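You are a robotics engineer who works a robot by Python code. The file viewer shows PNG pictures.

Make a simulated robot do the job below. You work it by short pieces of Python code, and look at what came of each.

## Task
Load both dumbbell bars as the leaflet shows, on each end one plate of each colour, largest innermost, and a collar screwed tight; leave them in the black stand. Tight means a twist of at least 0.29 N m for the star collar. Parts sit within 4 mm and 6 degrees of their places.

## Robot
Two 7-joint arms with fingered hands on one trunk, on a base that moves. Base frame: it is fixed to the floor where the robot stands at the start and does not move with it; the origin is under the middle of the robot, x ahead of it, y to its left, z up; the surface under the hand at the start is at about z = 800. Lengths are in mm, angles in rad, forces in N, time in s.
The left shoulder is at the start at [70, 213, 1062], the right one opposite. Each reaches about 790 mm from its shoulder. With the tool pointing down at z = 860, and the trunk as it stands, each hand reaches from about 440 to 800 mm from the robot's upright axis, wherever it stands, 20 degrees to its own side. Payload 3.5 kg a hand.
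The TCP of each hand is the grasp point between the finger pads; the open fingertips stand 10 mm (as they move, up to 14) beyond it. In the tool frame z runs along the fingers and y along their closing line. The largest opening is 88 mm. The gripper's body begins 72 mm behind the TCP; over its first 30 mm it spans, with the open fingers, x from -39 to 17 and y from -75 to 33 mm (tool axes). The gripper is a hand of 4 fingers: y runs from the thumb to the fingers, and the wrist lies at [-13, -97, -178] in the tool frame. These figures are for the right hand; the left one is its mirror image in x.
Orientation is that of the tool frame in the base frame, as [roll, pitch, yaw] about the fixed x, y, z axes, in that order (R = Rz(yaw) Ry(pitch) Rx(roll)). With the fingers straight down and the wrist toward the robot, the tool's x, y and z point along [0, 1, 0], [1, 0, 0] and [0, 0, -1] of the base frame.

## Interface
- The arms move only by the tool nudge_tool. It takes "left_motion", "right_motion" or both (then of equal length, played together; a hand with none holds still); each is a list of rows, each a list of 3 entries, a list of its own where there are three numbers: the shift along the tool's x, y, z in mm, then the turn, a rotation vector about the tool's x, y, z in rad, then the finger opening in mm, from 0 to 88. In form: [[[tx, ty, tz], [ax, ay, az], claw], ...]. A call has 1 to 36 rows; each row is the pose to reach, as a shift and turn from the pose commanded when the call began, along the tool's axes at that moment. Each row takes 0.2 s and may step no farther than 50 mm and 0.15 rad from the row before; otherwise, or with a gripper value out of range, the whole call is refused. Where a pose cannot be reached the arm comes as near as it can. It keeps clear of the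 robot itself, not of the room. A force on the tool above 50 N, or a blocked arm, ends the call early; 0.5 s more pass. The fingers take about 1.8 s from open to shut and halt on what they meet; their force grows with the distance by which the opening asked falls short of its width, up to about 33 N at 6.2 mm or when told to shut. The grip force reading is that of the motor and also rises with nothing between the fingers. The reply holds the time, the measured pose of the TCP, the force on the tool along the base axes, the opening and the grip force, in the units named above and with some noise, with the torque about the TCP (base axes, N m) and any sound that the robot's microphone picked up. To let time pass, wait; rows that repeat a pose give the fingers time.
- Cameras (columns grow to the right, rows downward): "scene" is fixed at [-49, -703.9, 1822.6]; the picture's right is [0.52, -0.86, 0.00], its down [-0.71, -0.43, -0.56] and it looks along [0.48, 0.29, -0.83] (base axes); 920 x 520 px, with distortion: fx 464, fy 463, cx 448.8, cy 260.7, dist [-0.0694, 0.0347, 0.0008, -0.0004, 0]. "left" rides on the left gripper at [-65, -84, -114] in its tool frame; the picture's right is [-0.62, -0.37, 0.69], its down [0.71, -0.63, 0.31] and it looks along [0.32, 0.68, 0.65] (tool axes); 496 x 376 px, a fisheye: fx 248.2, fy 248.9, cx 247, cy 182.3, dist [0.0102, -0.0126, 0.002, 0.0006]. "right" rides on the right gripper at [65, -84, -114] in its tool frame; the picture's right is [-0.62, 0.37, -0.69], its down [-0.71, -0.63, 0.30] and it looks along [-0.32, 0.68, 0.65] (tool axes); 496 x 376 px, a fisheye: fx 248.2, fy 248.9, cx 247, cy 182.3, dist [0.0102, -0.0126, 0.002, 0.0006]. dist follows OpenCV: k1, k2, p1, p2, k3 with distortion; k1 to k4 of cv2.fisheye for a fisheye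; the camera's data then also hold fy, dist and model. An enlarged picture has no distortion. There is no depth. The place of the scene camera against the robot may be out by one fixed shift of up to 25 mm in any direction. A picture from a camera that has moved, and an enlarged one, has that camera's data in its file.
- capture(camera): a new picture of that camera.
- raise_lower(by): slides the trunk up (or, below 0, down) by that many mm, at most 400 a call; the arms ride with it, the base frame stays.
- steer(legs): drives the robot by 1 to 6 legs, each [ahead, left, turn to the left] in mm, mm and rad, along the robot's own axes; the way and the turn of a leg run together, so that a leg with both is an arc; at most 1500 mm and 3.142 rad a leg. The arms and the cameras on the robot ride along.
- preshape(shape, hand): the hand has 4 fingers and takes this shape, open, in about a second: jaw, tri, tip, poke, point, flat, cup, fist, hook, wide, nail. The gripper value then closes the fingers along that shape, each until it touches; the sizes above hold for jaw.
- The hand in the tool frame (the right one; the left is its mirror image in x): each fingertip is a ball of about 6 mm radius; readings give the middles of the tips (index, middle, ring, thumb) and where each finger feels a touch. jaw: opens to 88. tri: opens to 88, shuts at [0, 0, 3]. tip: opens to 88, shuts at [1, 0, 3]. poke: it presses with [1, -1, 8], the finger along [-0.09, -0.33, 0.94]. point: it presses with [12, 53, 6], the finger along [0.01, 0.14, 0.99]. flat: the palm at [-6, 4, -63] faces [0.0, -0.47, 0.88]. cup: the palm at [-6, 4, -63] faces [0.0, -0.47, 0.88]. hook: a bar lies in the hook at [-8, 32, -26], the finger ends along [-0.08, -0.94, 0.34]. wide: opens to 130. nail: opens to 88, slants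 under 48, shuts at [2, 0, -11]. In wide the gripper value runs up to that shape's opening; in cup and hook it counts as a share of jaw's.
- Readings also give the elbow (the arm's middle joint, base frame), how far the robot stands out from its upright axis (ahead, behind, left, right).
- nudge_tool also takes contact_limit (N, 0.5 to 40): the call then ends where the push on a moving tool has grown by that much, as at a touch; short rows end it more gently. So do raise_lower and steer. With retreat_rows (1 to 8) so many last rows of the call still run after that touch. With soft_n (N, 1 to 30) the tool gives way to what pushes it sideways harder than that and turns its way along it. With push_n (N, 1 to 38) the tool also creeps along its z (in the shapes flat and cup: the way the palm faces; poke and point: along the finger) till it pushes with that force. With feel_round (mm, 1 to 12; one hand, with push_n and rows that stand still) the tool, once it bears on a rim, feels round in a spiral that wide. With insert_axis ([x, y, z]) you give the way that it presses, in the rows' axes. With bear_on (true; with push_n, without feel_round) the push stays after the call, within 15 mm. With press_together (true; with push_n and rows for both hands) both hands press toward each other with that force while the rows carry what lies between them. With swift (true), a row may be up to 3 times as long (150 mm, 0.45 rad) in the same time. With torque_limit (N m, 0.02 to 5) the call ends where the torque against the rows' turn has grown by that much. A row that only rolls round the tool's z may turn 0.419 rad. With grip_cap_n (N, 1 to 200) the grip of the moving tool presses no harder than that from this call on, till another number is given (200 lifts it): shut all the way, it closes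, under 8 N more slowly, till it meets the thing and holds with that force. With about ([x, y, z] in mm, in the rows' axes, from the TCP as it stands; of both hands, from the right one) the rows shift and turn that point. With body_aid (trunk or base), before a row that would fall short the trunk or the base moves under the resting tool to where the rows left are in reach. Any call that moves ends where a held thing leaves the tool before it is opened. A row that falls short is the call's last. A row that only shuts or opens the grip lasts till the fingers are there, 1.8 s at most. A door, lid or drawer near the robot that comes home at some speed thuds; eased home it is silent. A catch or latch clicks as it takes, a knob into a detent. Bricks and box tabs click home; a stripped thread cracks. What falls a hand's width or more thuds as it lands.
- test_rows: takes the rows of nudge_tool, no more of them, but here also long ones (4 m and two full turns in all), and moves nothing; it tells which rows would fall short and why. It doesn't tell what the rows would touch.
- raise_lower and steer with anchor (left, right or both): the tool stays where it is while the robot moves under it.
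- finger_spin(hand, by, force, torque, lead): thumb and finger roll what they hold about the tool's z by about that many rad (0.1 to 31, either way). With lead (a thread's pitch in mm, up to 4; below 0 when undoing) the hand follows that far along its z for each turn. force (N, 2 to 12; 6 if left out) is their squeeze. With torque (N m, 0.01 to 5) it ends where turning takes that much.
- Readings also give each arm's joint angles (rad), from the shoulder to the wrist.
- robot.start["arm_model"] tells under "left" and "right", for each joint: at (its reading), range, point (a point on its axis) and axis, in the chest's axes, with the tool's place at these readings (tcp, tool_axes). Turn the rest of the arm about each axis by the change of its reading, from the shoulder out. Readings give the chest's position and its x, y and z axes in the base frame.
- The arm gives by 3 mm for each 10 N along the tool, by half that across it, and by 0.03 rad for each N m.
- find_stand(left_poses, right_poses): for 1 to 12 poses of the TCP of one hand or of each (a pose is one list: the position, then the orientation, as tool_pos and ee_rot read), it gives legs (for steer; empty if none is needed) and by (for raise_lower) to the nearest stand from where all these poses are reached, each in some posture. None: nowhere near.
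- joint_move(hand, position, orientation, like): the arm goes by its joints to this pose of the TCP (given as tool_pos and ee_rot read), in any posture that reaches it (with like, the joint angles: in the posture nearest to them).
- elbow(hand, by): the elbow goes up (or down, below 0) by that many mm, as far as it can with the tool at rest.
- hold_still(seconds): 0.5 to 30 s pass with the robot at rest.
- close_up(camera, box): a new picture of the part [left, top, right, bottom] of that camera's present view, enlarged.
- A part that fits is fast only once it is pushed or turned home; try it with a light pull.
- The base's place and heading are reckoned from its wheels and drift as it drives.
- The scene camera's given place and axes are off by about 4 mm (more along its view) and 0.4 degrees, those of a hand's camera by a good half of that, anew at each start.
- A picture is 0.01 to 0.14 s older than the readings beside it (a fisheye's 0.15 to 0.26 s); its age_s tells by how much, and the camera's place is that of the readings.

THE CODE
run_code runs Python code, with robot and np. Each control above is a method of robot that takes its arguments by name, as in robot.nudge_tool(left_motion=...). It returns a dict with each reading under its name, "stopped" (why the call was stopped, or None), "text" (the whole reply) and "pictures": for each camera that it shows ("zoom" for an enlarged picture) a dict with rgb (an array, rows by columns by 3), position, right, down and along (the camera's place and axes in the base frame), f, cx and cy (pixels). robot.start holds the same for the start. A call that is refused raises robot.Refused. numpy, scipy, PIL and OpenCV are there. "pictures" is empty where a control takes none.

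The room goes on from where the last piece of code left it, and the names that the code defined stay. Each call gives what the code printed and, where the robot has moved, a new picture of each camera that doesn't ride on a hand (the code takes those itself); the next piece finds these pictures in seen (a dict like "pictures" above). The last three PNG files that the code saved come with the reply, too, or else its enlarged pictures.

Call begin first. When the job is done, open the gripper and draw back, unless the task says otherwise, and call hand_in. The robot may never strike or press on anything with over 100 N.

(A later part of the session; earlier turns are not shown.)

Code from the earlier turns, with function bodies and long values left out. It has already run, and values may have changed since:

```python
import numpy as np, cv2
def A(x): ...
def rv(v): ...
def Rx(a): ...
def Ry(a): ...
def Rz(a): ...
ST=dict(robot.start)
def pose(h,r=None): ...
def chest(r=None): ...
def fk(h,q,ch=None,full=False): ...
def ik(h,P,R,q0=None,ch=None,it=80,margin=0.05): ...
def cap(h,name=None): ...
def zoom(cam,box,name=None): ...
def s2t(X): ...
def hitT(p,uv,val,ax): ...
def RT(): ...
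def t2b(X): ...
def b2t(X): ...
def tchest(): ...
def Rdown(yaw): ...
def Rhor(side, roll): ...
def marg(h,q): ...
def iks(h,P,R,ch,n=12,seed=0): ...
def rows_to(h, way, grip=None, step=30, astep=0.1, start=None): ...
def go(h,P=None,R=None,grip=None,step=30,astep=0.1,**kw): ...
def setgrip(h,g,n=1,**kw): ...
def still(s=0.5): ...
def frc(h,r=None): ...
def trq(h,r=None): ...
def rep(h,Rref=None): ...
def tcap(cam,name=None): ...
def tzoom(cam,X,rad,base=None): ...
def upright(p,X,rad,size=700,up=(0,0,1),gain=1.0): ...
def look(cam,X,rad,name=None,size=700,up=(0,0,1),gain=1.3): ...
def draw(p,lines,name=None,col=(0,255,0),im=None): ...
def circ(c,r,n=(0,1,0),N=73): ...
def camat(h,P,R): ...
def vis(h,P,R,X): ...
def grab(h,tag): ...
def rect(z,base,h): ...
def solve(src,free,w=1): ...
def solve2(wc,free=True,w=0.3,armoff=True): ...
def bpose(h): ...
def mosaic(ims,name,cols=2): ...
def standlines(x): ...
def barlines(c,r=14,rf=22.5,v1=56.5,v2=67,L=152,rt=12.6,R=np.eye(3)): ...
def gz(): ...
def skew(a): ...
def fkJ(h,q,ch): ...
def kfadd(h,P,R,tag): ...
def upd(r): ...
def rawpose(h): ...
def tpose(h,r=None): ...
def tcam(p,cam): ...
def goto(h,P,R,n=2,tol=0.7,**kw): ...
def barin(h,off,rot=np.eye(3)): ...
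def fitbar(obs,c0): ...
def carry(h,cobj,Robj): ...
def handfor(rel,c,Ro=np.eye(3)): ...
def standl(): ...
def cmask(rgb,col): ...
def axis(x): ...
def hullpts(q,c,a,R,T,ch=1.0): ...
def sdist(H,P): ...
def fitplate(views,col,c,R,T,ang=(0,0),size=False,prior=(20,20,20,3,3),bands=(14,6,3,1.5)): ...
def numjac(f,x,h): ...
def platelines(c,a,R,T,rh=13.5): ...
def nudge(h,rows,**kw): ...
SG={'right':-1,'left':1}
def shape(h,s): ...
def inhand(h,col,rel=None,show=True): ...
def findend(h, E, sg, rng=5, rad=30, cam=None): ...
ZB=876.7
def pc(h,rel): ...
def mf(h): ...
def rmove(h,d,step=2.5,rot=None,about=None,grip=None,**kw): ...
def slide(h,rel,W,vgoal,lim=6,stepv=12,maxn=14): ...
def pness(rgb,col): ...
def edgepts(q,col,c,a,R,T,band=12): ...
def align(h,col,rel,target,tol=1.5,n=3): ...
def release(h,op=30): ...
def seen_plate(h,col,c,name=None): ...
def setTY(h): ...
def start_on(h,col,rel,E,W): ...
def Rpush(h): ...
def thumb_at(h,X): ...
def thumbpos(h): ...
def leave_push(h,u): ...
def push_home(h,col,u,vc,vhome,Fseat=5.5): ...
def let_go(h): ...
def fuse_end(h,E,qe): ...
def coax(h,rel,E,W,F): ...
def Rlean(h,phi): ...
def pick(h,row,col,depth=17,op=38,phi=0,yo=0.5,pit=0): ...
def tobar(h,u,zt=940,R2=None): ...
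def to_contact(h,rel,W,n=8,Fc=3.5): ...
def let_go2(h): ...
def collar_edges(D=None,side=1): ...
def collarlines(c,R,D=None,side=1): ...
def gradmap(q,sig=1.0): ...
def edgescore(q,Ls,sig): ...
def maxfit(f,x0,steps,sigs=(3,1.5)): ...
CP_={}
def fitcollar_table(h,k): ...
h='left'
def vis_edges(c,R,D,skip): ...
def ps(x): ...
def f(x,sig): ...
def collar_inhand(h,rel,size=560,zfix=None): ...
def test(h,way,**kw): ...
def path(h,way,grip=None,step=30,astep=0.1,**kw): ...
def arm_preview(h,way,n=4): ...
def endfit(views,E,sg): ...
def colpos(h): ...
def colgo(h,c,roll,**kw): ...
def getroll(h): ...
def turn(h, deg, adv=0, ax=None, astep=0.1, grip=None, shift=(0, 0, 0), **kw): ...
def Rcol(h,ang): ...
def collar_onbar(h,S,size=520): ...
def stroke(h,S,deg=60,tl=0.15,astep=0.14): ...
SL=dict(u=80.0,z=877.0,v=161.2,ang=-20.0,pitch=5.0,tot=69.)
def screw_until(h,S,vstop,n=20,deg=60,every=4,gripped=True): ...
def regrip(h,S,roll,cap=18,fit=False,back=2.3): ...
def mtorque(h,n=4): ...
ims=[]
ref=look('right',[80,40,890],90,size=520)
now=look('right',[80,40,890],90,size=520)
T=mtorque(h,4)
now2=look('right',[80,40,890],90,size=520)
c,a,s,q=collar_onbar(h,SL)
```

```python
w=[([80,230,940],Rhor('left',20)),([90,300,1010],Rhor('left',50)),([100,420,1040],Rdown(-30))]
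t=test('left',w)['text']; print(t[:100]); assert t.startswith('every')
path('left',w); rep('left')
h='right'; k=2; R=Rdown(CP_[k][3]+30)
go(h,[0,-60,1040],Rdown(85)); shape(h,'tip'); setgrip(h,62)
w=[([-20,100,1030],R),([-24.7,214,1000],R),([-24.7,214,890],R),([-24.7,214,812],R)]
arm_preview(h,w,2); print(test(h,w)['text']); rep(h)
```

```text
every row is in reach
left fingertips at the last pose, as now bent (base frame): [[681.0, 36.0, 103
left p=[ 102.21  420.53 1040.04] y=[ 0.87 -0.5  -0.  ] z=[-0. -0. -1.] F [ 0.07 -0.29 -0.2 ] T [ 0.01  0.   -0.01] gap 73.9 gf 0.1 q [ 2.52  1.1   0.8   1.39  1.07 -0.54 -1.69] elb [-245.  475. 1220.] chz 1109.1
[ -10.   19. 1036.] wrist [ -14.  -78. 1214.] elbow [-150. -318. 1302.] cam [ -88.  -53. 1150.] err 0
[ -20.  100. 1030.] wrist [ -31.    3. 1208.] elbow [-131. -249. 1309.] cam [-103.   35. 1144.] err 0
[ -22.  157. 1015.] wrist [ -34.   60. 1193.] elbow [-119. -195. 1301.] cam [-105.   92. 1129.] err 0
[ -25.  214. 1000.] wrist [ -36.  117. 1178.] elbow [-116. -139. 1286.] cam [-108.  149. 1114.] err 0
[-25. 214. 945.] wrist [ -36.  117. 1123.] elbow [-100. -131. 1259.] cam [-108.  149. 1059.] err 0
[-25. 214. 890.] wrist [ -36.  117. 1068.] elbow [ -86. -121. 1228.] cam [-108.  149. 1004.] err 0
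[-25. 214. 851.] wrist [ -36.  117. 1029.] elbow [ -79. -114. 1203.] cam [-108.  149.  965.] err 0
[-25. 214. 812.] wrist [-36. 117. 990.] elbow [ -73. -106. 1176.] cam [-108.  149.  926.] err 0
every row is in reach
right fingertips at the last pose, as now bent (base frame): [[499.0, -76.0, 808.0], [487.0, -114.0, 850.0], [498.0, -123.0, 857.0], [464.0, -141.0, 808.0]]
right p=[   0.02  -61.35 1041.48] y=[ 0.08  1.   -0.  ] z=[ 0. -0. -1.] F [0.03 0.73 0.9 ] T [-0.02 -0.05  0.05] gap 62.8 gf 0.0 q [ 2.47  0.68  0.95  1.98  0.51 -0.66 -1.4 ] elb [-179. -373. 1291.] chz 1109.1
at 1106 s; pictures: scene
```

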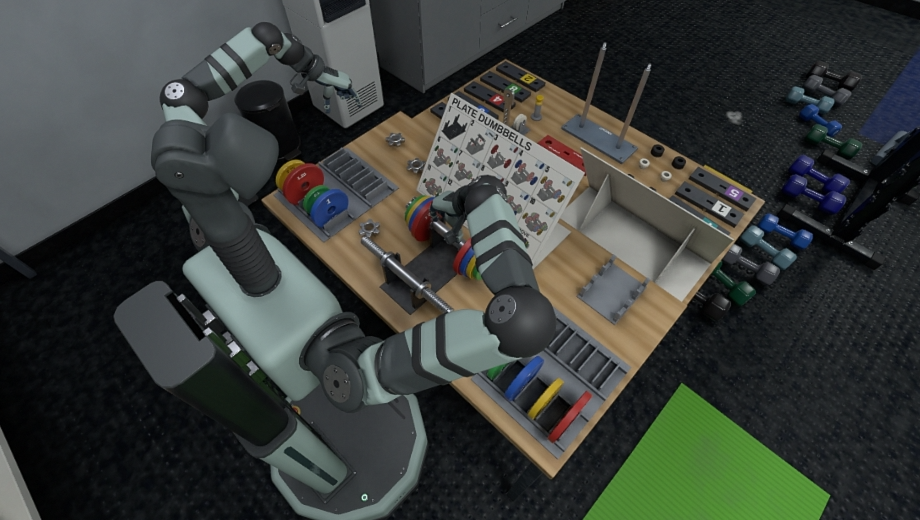

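```python
path(h,w[:2]); goto(h,[-24.7,214,900],R,step=20,contact_limit=5,n=1); still()
x,q0=fitcollar_table(h,k); R=Rdown(x[3]+30); P=A([x[0],x[1],812.3])
r=goto(h,P+[0,0,30],R,step=10,contact_limit=4,n=1); assert not r['stopped']
r=go(h,P+[0,0,3],R,step=4,contact_limit=4); still(); rep(h,R); print(ST[h+'_fingertips'])
x,q1=fitcollar_table(h,k); print('in tool',tpose(h)[1].T@(x[:3]-tpose(h)[0]))
mosaic([q0['ov'],q1['ov'],look('scene',[-60,160,890],100,size=460)],'a.png',3)
```

```text
collar 2 [-24.83 216.59  45.77] 3.79
right p=[-24.47 217.07 815.68] rerr(deg)=[0.14 0.11 0.41] F [ 0.61  0.04 -0.3 ] T [-0.01  0.02  0.02] gap 63.0 gf 0.0 q [ 1.9  -0.27  0.94  1.54  0.3   0.01 -0.98] elb [ -77. -106. 1182.] chz 1106.8
[[0.1, 36.7, 3.2], [-6.7, -3.0, -38.6], [-21.6, -5.8, -46.0], [-0.1, -37.7, 2.1]]
 collar 2 [-23.92 216.53  45.81] 3.09
in tool [-0.68 -0.4   6.22]
at 1120 s; pictures: scene, a.png
```

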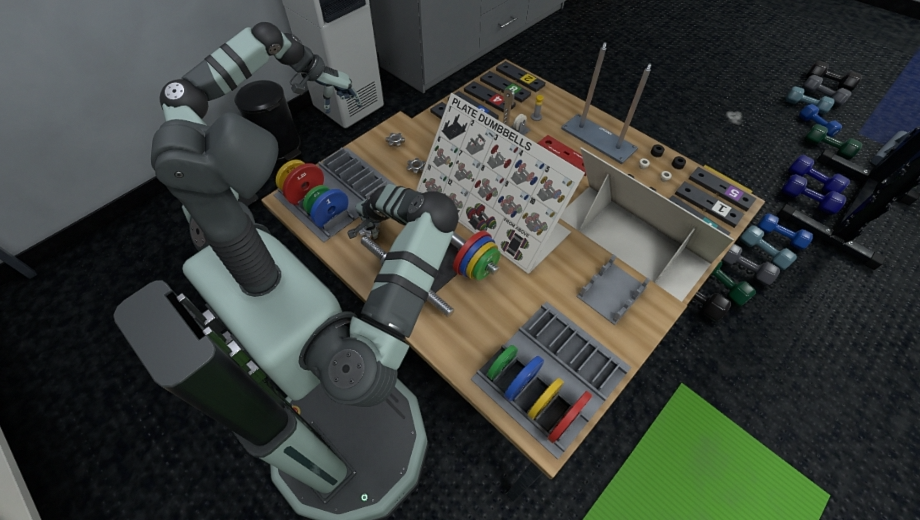

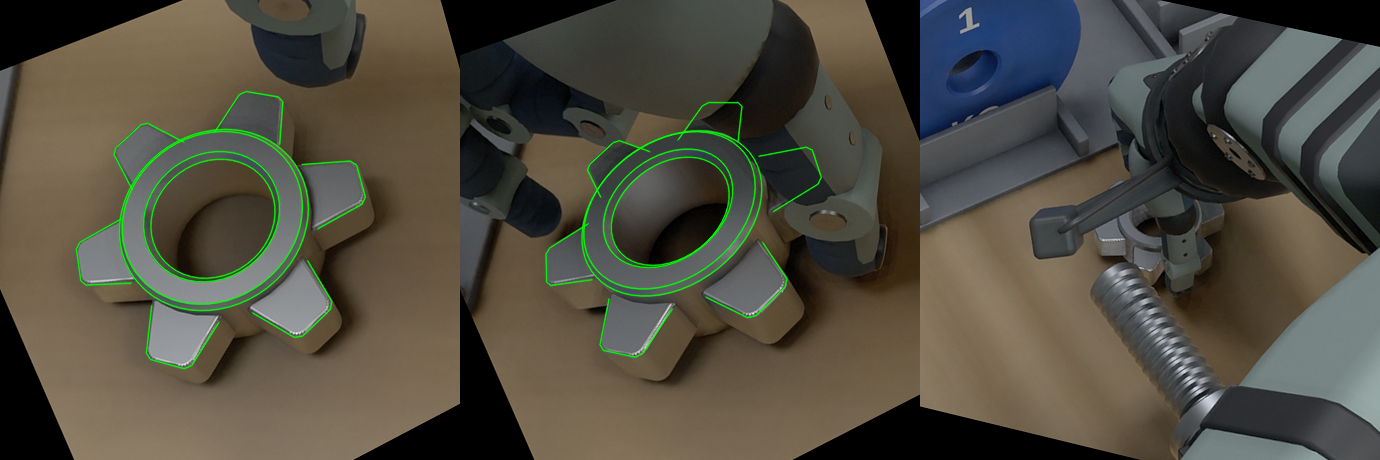

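```python
r=rmove(h,[0.3,-0.3,-3.2],step=1.1,contact_limit=3); print(tpose(h)[0],mf(h))
setgrip(h,0,grip_cap_n=18); still(); print(ST[h+'_finger_gap'],ST[h+'_grasp_force'],ST[h+'_touch'])
relc=carry(h,x[:3],Rz(x[3]))
rmove(h,[0,0,24],step=6); print(mf(h),ST[h+'_finger_gap'],ST[h+'_touch'])
relc,q=collar_inhand(h,relc); mosaic([q['ov'],q],'a.png')
R=tpose(h)[1]
w=[([-24,216,1000],R),([0,0,1010],Rdown(65)),([60,-200,1010],Rdown(40)),([80,-225,990],Rhor(h,-40)),([80,-230,930],Rhor(h,10)),([80,-232,877],Rhor(h,25))]
arm_preview(h,w,2); print(test(h,w)['text'])
```

```text
[-24.85 216.23 811.78] [ 0.16 -0.24  0.12]
35.6 8.0 [[0.1, 17.9, 3.6], None, None, [-0.2, -22.5, 2.1]]
[-0.28 -0.02 -1.55] 31.8 [[-1.3, 17.9, 3.2], None, None, [0.3, -22.1, 1.0]]
 collar in tool [ 0.05 -1.18  2.03] tilt deg [-0.55 -0.06] lug angle 1.0 score 2.87 | at [-25.21 215.06 834.81]
[-24. 216. 918.] wrist [ -35.  119. 1096.] elbow [ -94. -125. 1243.] cam [-107.  150. 1032.] err 0
[ -24.  216. 1000.] wrist [ -35.  119. 1178.] elbow [-116. -138. 1284.] cam [-107.  150. 1114.] err 0
[ -12.  108. 1005.] wrist [ -32.   12. 1183.] elbow [-122. -236. 1299.] cam [-101.   51. 1119.] err 0
[   0.    0. 1010.] wrist [ -30.  -93. 1188.] elbow [-154. -330. 1295.] cam [ -94.  -49. 1124.] err 0
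[  30. -100. 1010.] wrist [ -19. -185. 1188.] elbow [-192. -392. 1276.] cam [ -72. -127. 1124.] err 0
[  60. -200. 1010.] wrist [  -6. -272. 1188.] elbow [-226. -433. 1252.] cam [ -46. -204. 1124.] err 0
[  70. -212. 1000.] wrist [  37. -357. 1139.] elbow [-221. -457. 1197.] cam [  35. -256. 1145.] err 0
[  80. -225.  990.] wrist [   8. -403. 1056.] elbow [-261. -486. 1130.] cam [  76. -339. 1096.] err 0
[  80. -228.  960.] wrist [  43. -405. 1050.] elbow [-219. -469. 1146.] cam [ 121. -342. 1058.] err 0
[  80. -230.  930.] wrist [  84. -408. 1028.] elbow [-165. -434. 1153.] cam [ 158. -344. 1001.] err 0
[  80. -231.  904.] wrist [  97. -409. 1000.] elbow [-144. -417. 1143.] cam [ 167. -345.  964.] err 0
[  80. -232.  877.] wrist [ 109. -410.  970.] elbow [-122. -397. 1128.] cam [ 174. -346.  926.] err 0
right hand would fall short: row 35, 36 (row 35: joint 5, 7 at its end (1 is at the shoulder); short by 4.0 mm and 1.239 rad; another posture of the arm reaches the last pose; with body_aid the robot looks for a place from which the rows are in reach)
right fingertips at the last pose, as now bent (base frame): [[473.0, -560.0, 860.0], [465.0, -612.0, 883.0], [451.0, -615.0, 889.0], [492.0, -566.0, 901.0]]
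at 1125 s; pictures: scene, a.png
```

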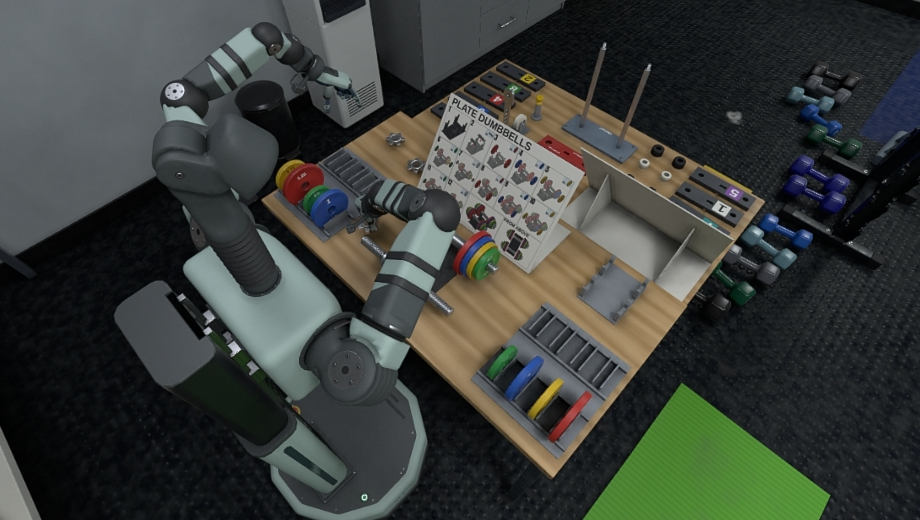

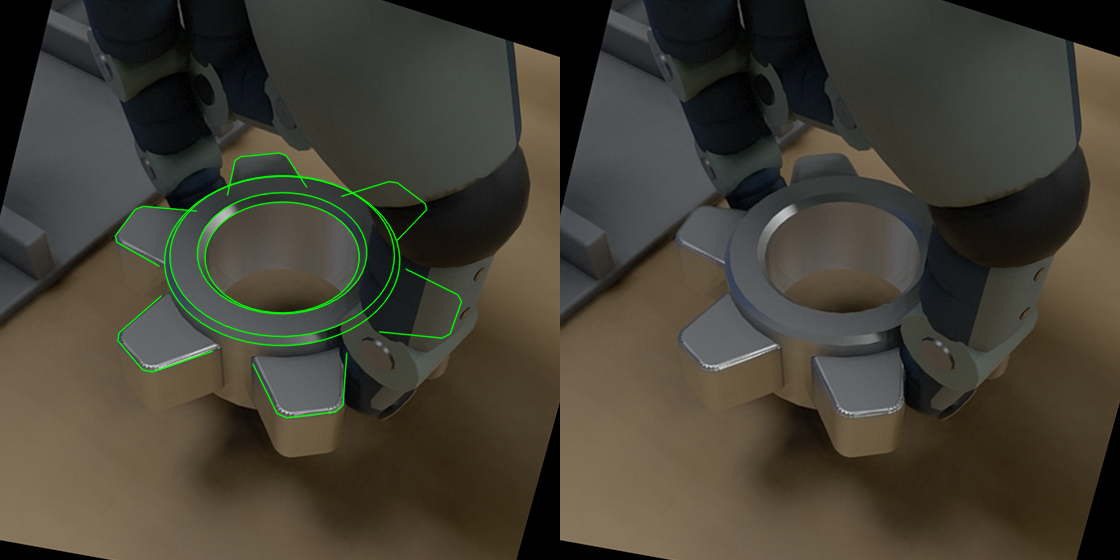

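```python
def legs(h,w,**kw):
    for w_ in w:
        t=test(h,[w_])['text']; assert t.startswith('every'),t
        r=path(h,[w_],**kw); assert not r['stopped']
legs(h,w,step=22); rep(h,Rhor(h,25))
EV=[]
for ro in (25,-25):
    goto(h,[80,-232,877],Rhor(h,ro),n=1); still(); rep(h,Rhor(h,ro)); EV.append(look(h,[80,-152,ZB],28,size=460,up=(-1,0,1)))
E3=endfit(EV,[79.5,-152,ZB+1],-1)
relc,q=collar_inhand(h,relc,size=460)
mosaic([q_['ov'] for q_ in EV]+[q['ov']],'a.png',3)
```

```text
right p=[  79.79 -230.86  877.03] rerr(deg)=[-0.19  0.15 -0.03] F [ 0.42  0.41 -2.1 ] T [-0.02 -0.01 -0.03] gap 31.9 gf 18.0 q [ 1.78  0.81  0.79  1.16  0.66 -1.35  0.93] elb [-127. -407. 1131.] chz 1108.4
right p=[  80.35 -231.99  877.24] rerr(deg)=[-0.21  0.1   0.01] F [ 0.85  0.3  -1.9 ] T [-0.01  0.02  0.02] gap 31.9 gf 18.1 q [ 1.78  0.81  0.78  1.15  0.66 -1.35  0.93] elb [-129. -405. 1132.] chz 1108.4
right p=[  80.42 -232.51  876.39] rerr(deg)=[ 0.11 -0.19  0.2 ] F [ 0.54  0.33 -2.  ] T [-0.01 -0.   -0.02] gap 32.0 gf 18.3 q [ 1.76  1.21  0.91  1.62  0.27 -0.72  0.52] elb [-219. -476. 1109.] chz 1103.5
 end3 [  79.72 -154.27  875.71] 6.21
 collar in tool [ 0.4  -0.27  2.6 ] tilt deg [ 0.05 -0.14] lug angle 0.9 score 3.20 | at [  80.55 -229.87  876.68]
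at 1145 s; pictures: scene, a.png
```

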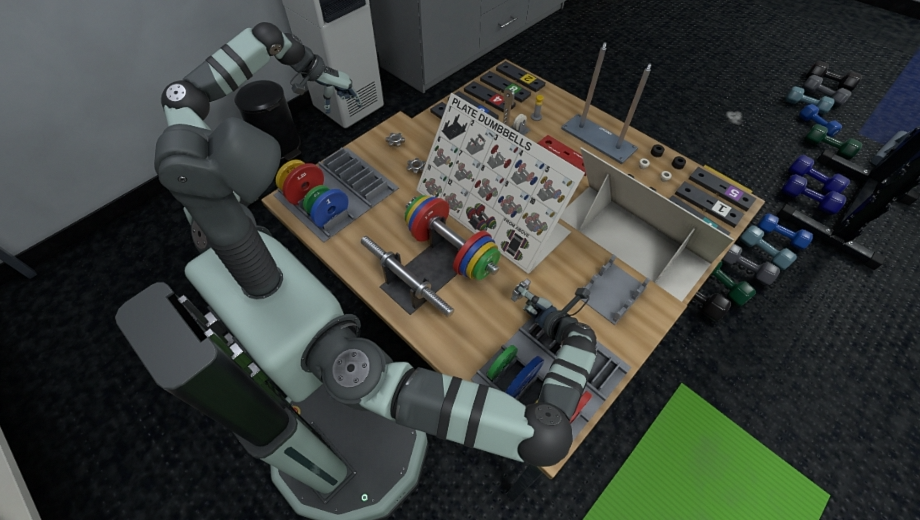

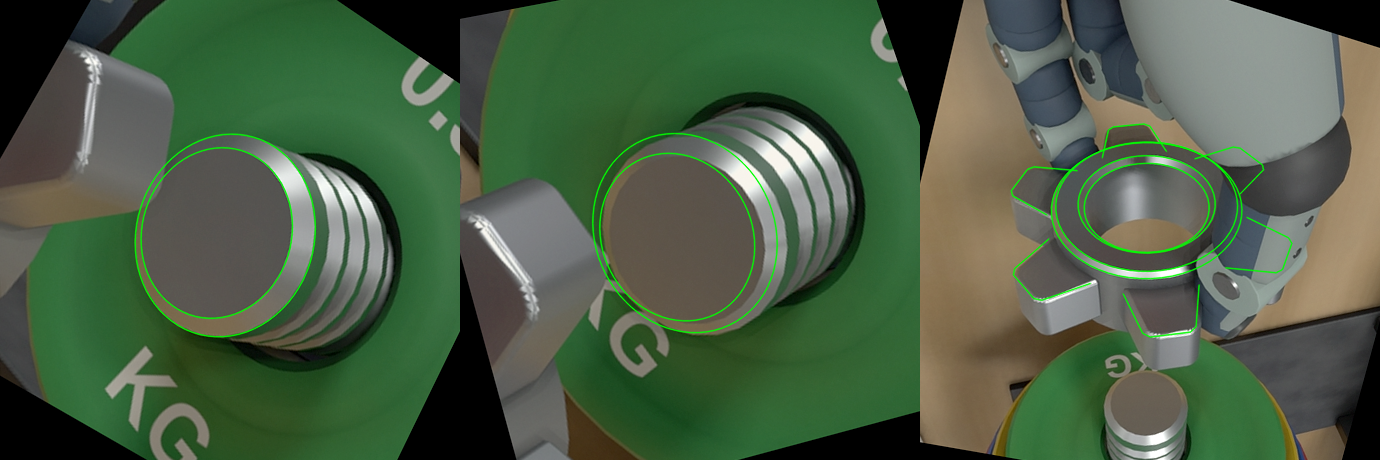

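```python
def start_collar(h,u,z,vend,roll0,deg):
    global relc
    sg=SG[h]
    colgo(h,[u,vend+sg*15,z],roll0,tol=0.6,step=15); F0=mf(h); print(colpos(h),F0)
    for i in range(7):
        r=rmove(h,[0,-sg*2.5,0],step=1.25,contact_limit=4); F=mf(h); print('  in',colpos(h),F)
        if F[1]*sg>2.0: break
    for i in range(3):
        lat=A([F[0],0,F[2]+1.8]); n=np.linalg.norm(lat); lat=lat/max(n,1e-6)*min(0.9,n*0.4)
        rmove(h,lat+[0,-sg*0.8 if F[1]*sg<3.5 else 0,0]); F=mf(h); print('  centre',colpos(h),F)
    relc,q=collar_inhand(h,relc); return q
def first_turn(h,deg):
    global relc
    sg=SG[h]
    for i in range(3):
        r=turn(h,deg/3,6*deg/3/360,torque_limit=0.25); F=mf(h); print('  roll %.1f'%getroll(h),colpos(h),F,trq(h))
        if r['stopped']: break
    relc,q=collar_inhand(h,relc); n=0; ok=False
    for i in range(7):
        rmove(h,[0,sg*1.0,0]); n+=1; F=mf(h); print('  pull',colpos(h),F)
        if F[1]*sg<-2.3: ok=True; break
    rmove(h,[0,-sg*1.4,0]); print(' holds:',ok,mf(h)); return ok,q
q=start_collar(h,79.8,876.5,-152.5,-35,65)
mosaic([q,look('scene',[80,-155,880],50,size=560)],'a.png')
```

```text
[  79.46 -166.97  877.02] [ 0.44  0.13 -1.54]
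  in [  80.3  -163.76  877.37] [ 0.21  0.37 -1.93]
  in [  79.94 -162.26  875.52] [-0.32 -0.4  -2.98]
  in [  80.12 -161.8   876.21] [-1.43 -2.27 -5.43]
  centre [  80.34 -162.66  875.01] [-0.62 -4.15 -4.66]
  centre [  80.5  -162.38  874.92] [-0.73 -4.93 -3.15]
  centre [  80.47 -161.75  874.94] [ 0.81 -3.85 -1.42]
 collar in tool [-0.11  0.53  1.36] tilt deg [-0.08  0.31] lug angle 1.1 score 3.09 | at [  80.65 -162.99  874.17]
at 1155 s; pictures: scene, a.png
```

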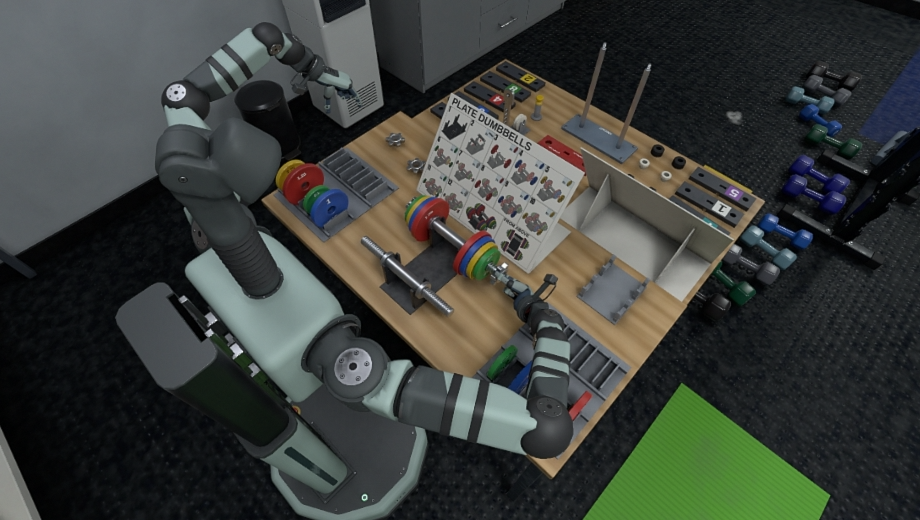

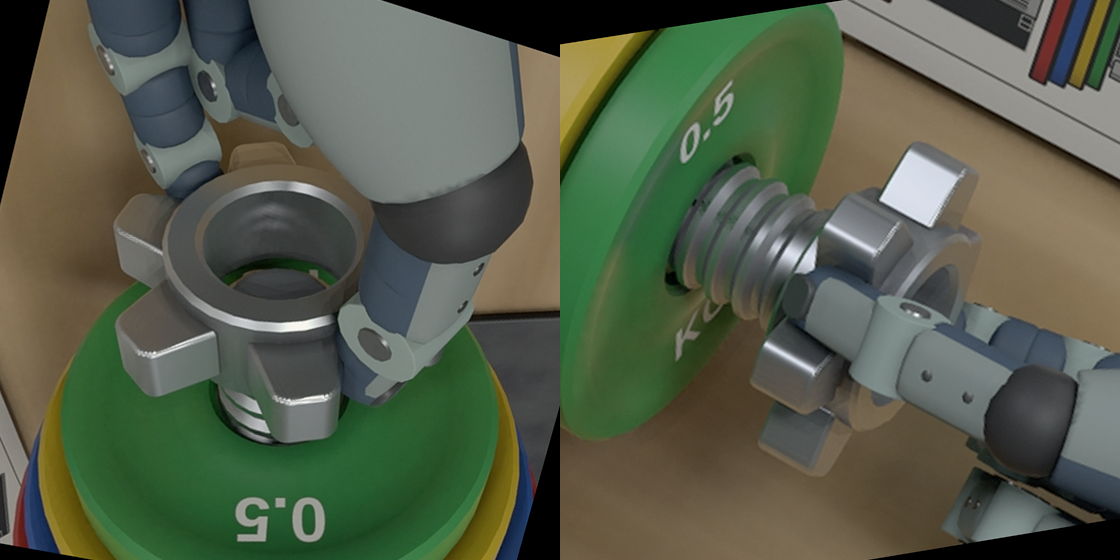

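```python
ok,q=first_turn(h,63); rep(h)
mosaic([q,look('scene',[80,-155,880],50,size=560)],'a.png')
```

```text
roll -14.5 [  80.54 -162.84  874.  ] [ 0.92 -4.22 -1.2 ] [-0.05 -0.06 -0.02]
  roll 6.5 [  80.52 -161.95  873.82] [ 1.66 -3.87 -3.21] [-0.05 -0.05  0.  ]
  roll 27.7 [  80.02 -161.42  873.72] [ 1.79 -4.42 -3.09] [-0.04 -0.05  0.04]
 collar in tool [-0.35  0.08  0.7 ] tilt deg [-0.1  -0.18] lug angle -1.1 score 3.05 | at [  79.98 -162.19  874.58]
  pull [  80.07 -161.72  875.02] [-0.22 -3.97 -2.07]
  pull [  78.51 -162.41  874.96] [ 0.06 -1.79 -2.64]
  pull [  78.55 -162.26  874.98] [ 0.21 -1.05 -1.91]
  pull [  78.46 -163.61  874.53] [ 0.46  0.99 -2.4 ]
  pull [  79.02 -162.45  874.45] [ 0.64  3.85 -3.14]
 holds: True [ 0.43  2.41 -2.38]
right p=[  79.96 -163.28  874.68] y=[-0.47  0.   -0.88] z=[-0.  1.  0.] F [ 0.65  2.93 -2.8 ] T [-0.01 -0.06 -0.01] gap 31.7 gf 18.4 q [ 1.74  0.8   0.91  1.31  0.57 -1.21  1.17] elb [-125. -398. 1125.] chz 1103.3
at 1165 s; pictures: scene, a.png
```

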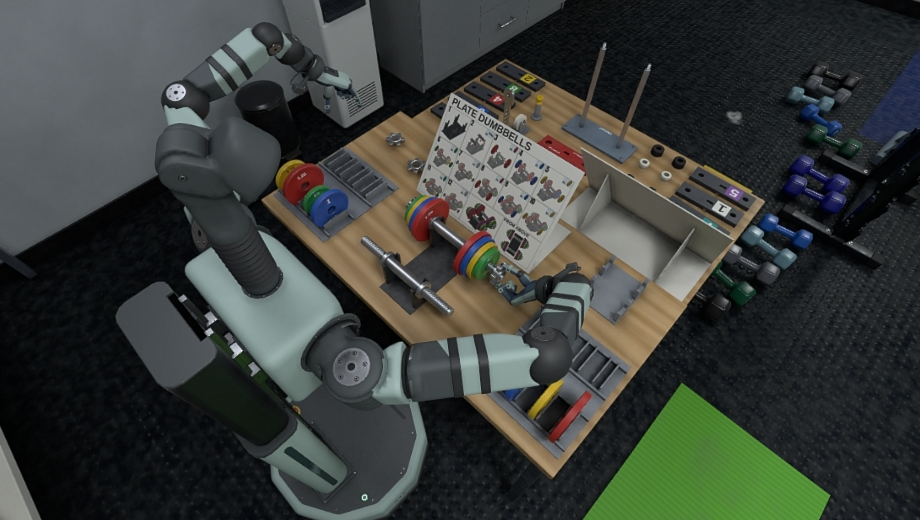

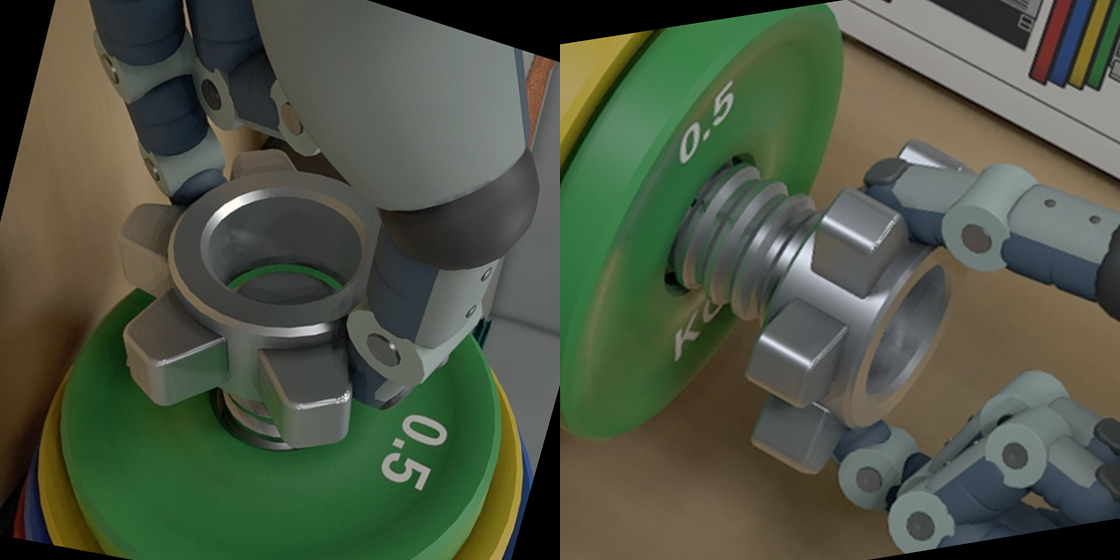

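```python
rmove(h,[0,1.0,0])
SR=dict(u=80.0,z=874.7,v=-162.0,ang=-33.0,pitch=6.0,tot=63.)
ims=screw_until(h,SR,-141.5,n=22,gripped=False)
mosaic(ims[-3:]+[look('scene',[80,-140,880],45,size=520)],'a.png')
```

```text
seen [  80.02 -161.82  876.05] ang -33.0 (exp v -162.0 ang -33.0) score 3.25
 turned 60 total 123 v -160.9 F [-2.77 -0.03  0.8 ] T 0.06 gap 30.8 
 turned 60 total 183 v -159.9 F [-5.56 -0.38  3.  ] T -0.03 gap 32.9 
 turned 60 total 243 v -158.9 F [-1.46  1.4   1.1 ] T 0.03 gap 32.3 
 turned 60 total 304 v -157.9 F [-2.96 -0.08 -1.9 ] T -0.00 gap 33.5 
  seen [  80.26 -158.93  875.62] ang -31.9 (exp v -157.9 ang -32.3) score 3.48
 turned 60 total 364 v -157.5 F [-0.47  1.12 -1.2 ] T 0.04 gap 32.7 
 turned 60 total 424 v -156.5 F [-2.23  0.3  -0.7 ] T 0.05 gap 33.8 
 turned 60 total 484 v -155.5 F [-3.46  0.73  0.  ] T 0.08 gap 30.6 
 turned 60 total 544 v -154.5 F [-0.58  1.61  0.1 ] T 0.05 gap 31.5 
  seen [  80.78 -154.    875.07] ang -31.3 (exp v -154.5 ang -31.9) score 3.39
 turned 60 total 604 v -153.2 F [-0.15  1.09 -0.1 ] T 0.06 gap 34.7 
 turned 60 total 664 v -152.2 F [-2.23  0.3   1.9 ] T 0.08 gap 31.2 
 turned 60 total 724 v -151.2 F [-1.85 -1.77 -0.7 ] T 0.03 gap 33.5 
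 turned 60 total 784 v -150.2 F [ 0.42  0.41 -0.5 ] T 0.05 gap 35.3 
  seen [  79.9  -150.22  875.63] ang -31.8 (exp v -150.2 ang -31.9) score 3.33
 turned 60 total 844 v -149.2 F [ 0.38 -0.32 -1.9 ] T 0.04 gap 32.9 
 turned 60 total 904 v -148.2 F [-2.5   0.13 -1.9 ] T 0.05 gap 34.5 
 turned 60 total 964 v -147.2 F [-2.81  0.16  0.5 ] T 0.00 gap 32.8 
 turned 60 total 1024 v -146.2 F [-3.85  0.64  0.3 ] T 0.08 gap 30.2 
  seen [  81.3  -146.39  876.34] ang -31.6 (exp v -146.2 ang -32.4) score 3.58
 turned 60 total 1084 v -145.3 F [ 0.06  1.04 -0.3 ] T 0.02 gap 32.9 
 turned 60 total 1144 v -144.3 F [2.48 0.38 0.9 ] T 0.03 gap 33.7 
 turned 60 total 1204 v -143.3 F [-2.03  0.35 -0.3 ] T 0.06 gap 32.8 
 turned 60 total 1264 v -142.3 F [1.63 0.07 0.6 ] T 0.04 gap 31.3 
  seen [  79.73 -143.63  875.77] ang -32.3 (exp v -142.3 ang -32.0) score 3.17
 turned 60 total 1324 v -142.1 F [-3.06  1.65 -0.4 ] T 0.04 gap 32.7 
 turned 60 total 1384 v -141.1 F [ 0.62 -0.47 -0.1 ] T 0.08 gap 35.9
at 1362 s; pictures: scene, a.png
```

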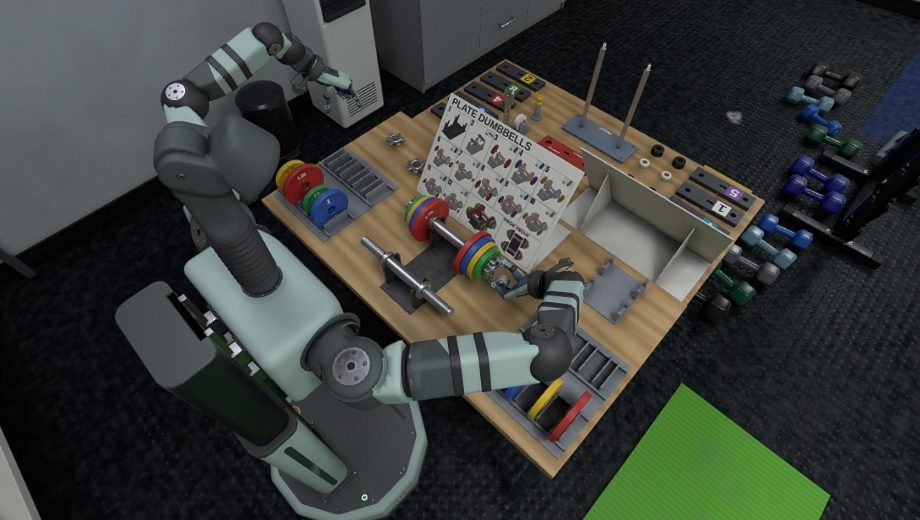

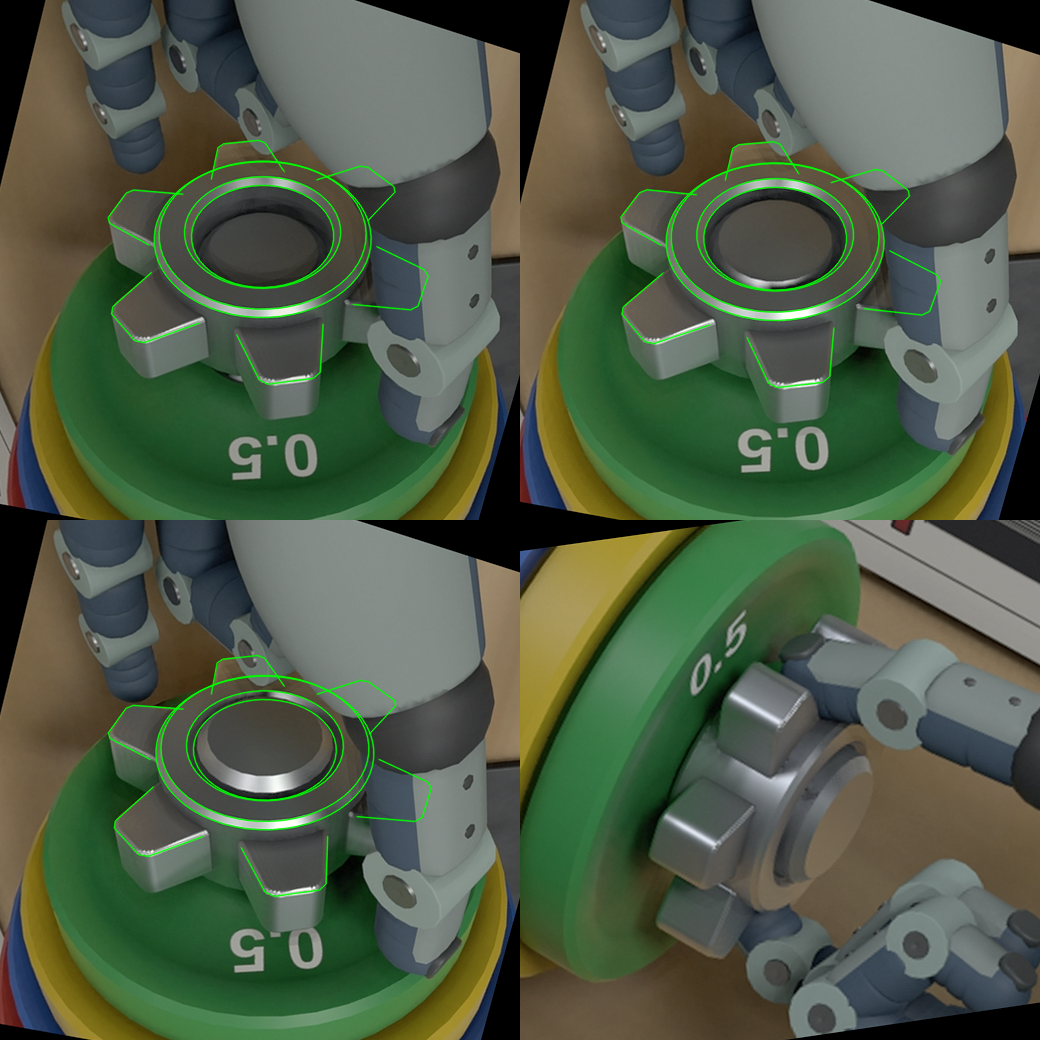

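```python
def to_seat(h,S,n=7):
    for i in range(n):
        q=regrip(h,S,S['ang'],cap=25,fit=True,back=3.3)
        a0=S['ang']; r=stroke(h,S,60,tl=0.18,astep=0.07)
        if r['stopped']: print('roll',getroll(h),'torque',mtorque(h,2)); return True
        S['ang']=a0+((S['ang']-a0+30)%60-30)
    return False
def tighten(h,S,rmax,Tgoal=0.5,n=10):
    setgrip(h,0,grip_cap_n=200); Ts=[]
    for i in range(n):
        if getroll(h)>rmax: break
        d=4.5 if (not Ts or Ts[-1]<0.33) else 2.5
        r=turn(h,d,0.04,ax=[S['u'],0,S['z']],astep=0.04); T=mtorque(h,3); Ts.append(T)
        print('  roll %.1f'%getroll(h),'T %.3f'%T,mf(h),ST[h+'_finger_gap'])
        if T>Tgoal or (len(Ts)>2 and min(Ts[-3:])>0.38): break
    return Ts
def sview(u): return [look('scene',[u,-130,885],55,size=480),look('scene',[u,65,890],75,size=480)]
assert to_seat(h,SR)
v0=sview(80); Ts=tighten(h,SR,42); v1=sview(80)
mosaic(v0+v1,'a.png')
```

```text
seen [  80.06 -141.03  875.67] ang -32.5 (exp v -141.1 ang -32.0) score 3.28
 turned 60 total 1444 v -140.1 F [-1.94 -0.04 -0.5 ] T 0.06 gap 29.1 
  seen [  81.39 -138.43  876.31] ang -30.0 (exp v -140.1 ang -31.9) score 3.26
STOPPED right stopped in row 7 (right hand): the torque grew by the amount asked; the commanded pose is now the measured one
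 turned 21 total 1465 v -139.8 F [-1.94  1.7   0.4 ] T 0.18 gap 28.4 STOP
roll -11.06476979078421 torque 0.20210424218902773
  roll -6.4 T 0.214 [-2.25 -0.36  1.23] 25.9
  roll -2.1 T 0.402 [-4.03 -0.78  0.58] 25.9
  roll 0.7 T 0.294 [-8.16 -1.28  3.34] 25.3
  roll 5.3 T 0.137 [-3.79  0.23  2.35] 25.4
  roll 9.8 T 0.048 [-3.42 -0.11  2.44] 26.0
  roll 13.9 T 0.267 [-2.38  0.24  1.36] 25.7
  roll 18.2 T 0.528 [-2.94  0.8   2.38] 25.8
at 1403 s; pictures: scene, a.png
```

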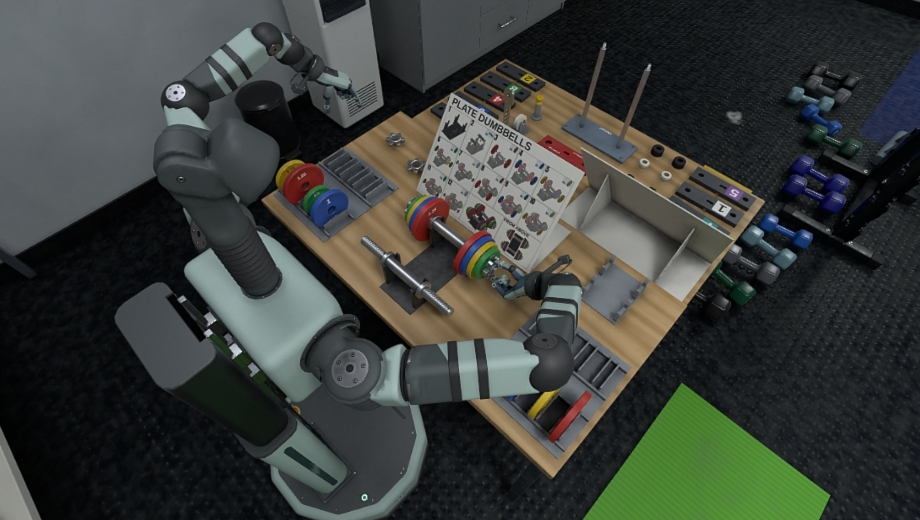

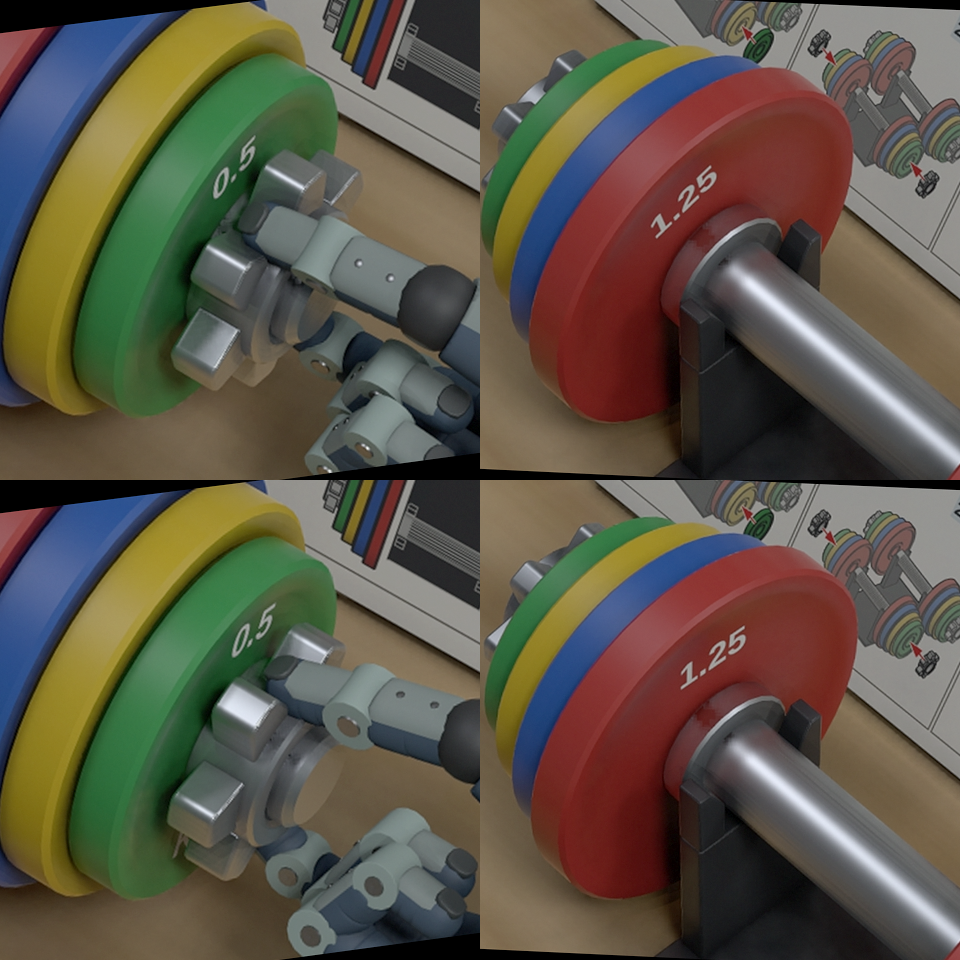

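```python
print(SR); print(tpose('right'))
import inspect
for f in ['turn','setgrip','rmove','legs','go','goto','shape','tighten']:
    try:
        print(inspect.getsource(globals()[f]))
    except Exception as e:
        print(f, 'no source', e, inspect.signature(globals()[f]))
```

```text
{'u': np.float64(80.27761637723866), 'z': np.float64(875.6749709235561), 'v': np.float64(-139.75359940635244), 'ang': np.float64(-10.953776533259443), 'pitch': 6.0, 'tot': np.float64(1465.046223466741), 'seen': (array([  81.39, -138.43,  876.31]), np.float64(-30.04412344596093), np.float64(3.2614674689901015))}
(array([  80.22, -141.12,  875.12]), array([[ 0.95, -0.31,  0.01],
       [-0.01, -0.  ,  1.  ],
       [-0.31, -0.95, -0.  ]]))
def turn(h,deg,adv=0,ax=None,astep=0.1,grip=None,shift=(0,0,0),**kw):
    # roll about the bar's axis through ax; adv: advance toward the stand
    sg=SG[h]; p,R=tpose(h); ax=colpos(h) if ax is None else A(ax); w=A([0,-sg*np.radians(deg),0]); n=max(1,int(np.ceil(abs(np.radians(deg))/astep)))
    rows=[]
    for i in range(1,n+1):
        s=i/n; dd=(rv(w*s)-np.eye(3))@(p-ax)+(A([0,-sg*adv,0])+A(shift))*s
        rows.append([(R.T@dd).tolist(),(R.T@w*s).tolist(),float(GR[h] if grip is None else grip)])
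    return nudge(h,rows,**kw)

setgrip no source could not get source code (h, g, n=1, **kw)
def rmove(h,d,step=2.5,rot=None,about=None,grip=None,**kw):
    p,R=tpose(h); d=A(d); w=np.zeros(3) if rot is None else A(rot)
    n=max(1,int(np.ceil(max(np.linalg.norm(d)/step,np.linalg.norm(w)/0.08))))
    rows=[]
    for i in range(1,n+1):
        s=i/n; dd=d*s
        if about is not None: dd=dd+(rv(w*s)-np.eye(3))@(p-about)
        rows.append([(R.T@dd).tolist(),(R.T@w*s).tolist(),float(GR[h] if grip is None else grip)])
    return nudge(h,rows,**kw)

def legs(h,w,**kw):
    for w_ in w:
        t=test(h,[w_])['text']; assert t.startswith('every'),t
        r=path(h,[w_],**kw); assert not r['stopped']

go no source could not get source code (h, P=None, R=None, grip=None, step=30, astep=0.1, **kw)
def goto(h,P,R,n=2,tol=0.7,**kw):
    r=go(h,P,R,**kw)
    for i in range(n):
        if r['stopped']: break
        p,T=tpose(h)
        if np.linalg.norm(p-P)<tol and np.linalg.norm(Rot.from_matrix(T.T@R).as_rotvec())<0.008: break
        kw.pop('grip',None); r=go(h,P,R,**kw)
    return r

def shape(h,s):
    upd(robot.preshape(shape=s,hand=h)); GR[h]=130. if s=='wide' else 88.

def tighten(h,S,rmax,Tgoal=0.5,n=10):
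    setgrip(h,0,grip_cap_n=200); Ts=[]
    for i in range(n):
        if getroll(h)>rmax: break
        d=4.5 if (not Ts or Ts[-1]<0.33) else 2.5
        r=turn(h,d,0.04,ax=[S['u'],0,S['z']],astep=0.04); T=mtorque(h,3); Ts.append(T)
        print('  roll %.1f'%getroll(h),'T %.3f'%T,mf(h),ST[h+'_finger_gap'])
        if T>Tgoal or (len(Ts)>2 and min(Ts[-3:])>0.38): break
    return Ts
at 1403 s; pictures: none, as the robot has not moved
```

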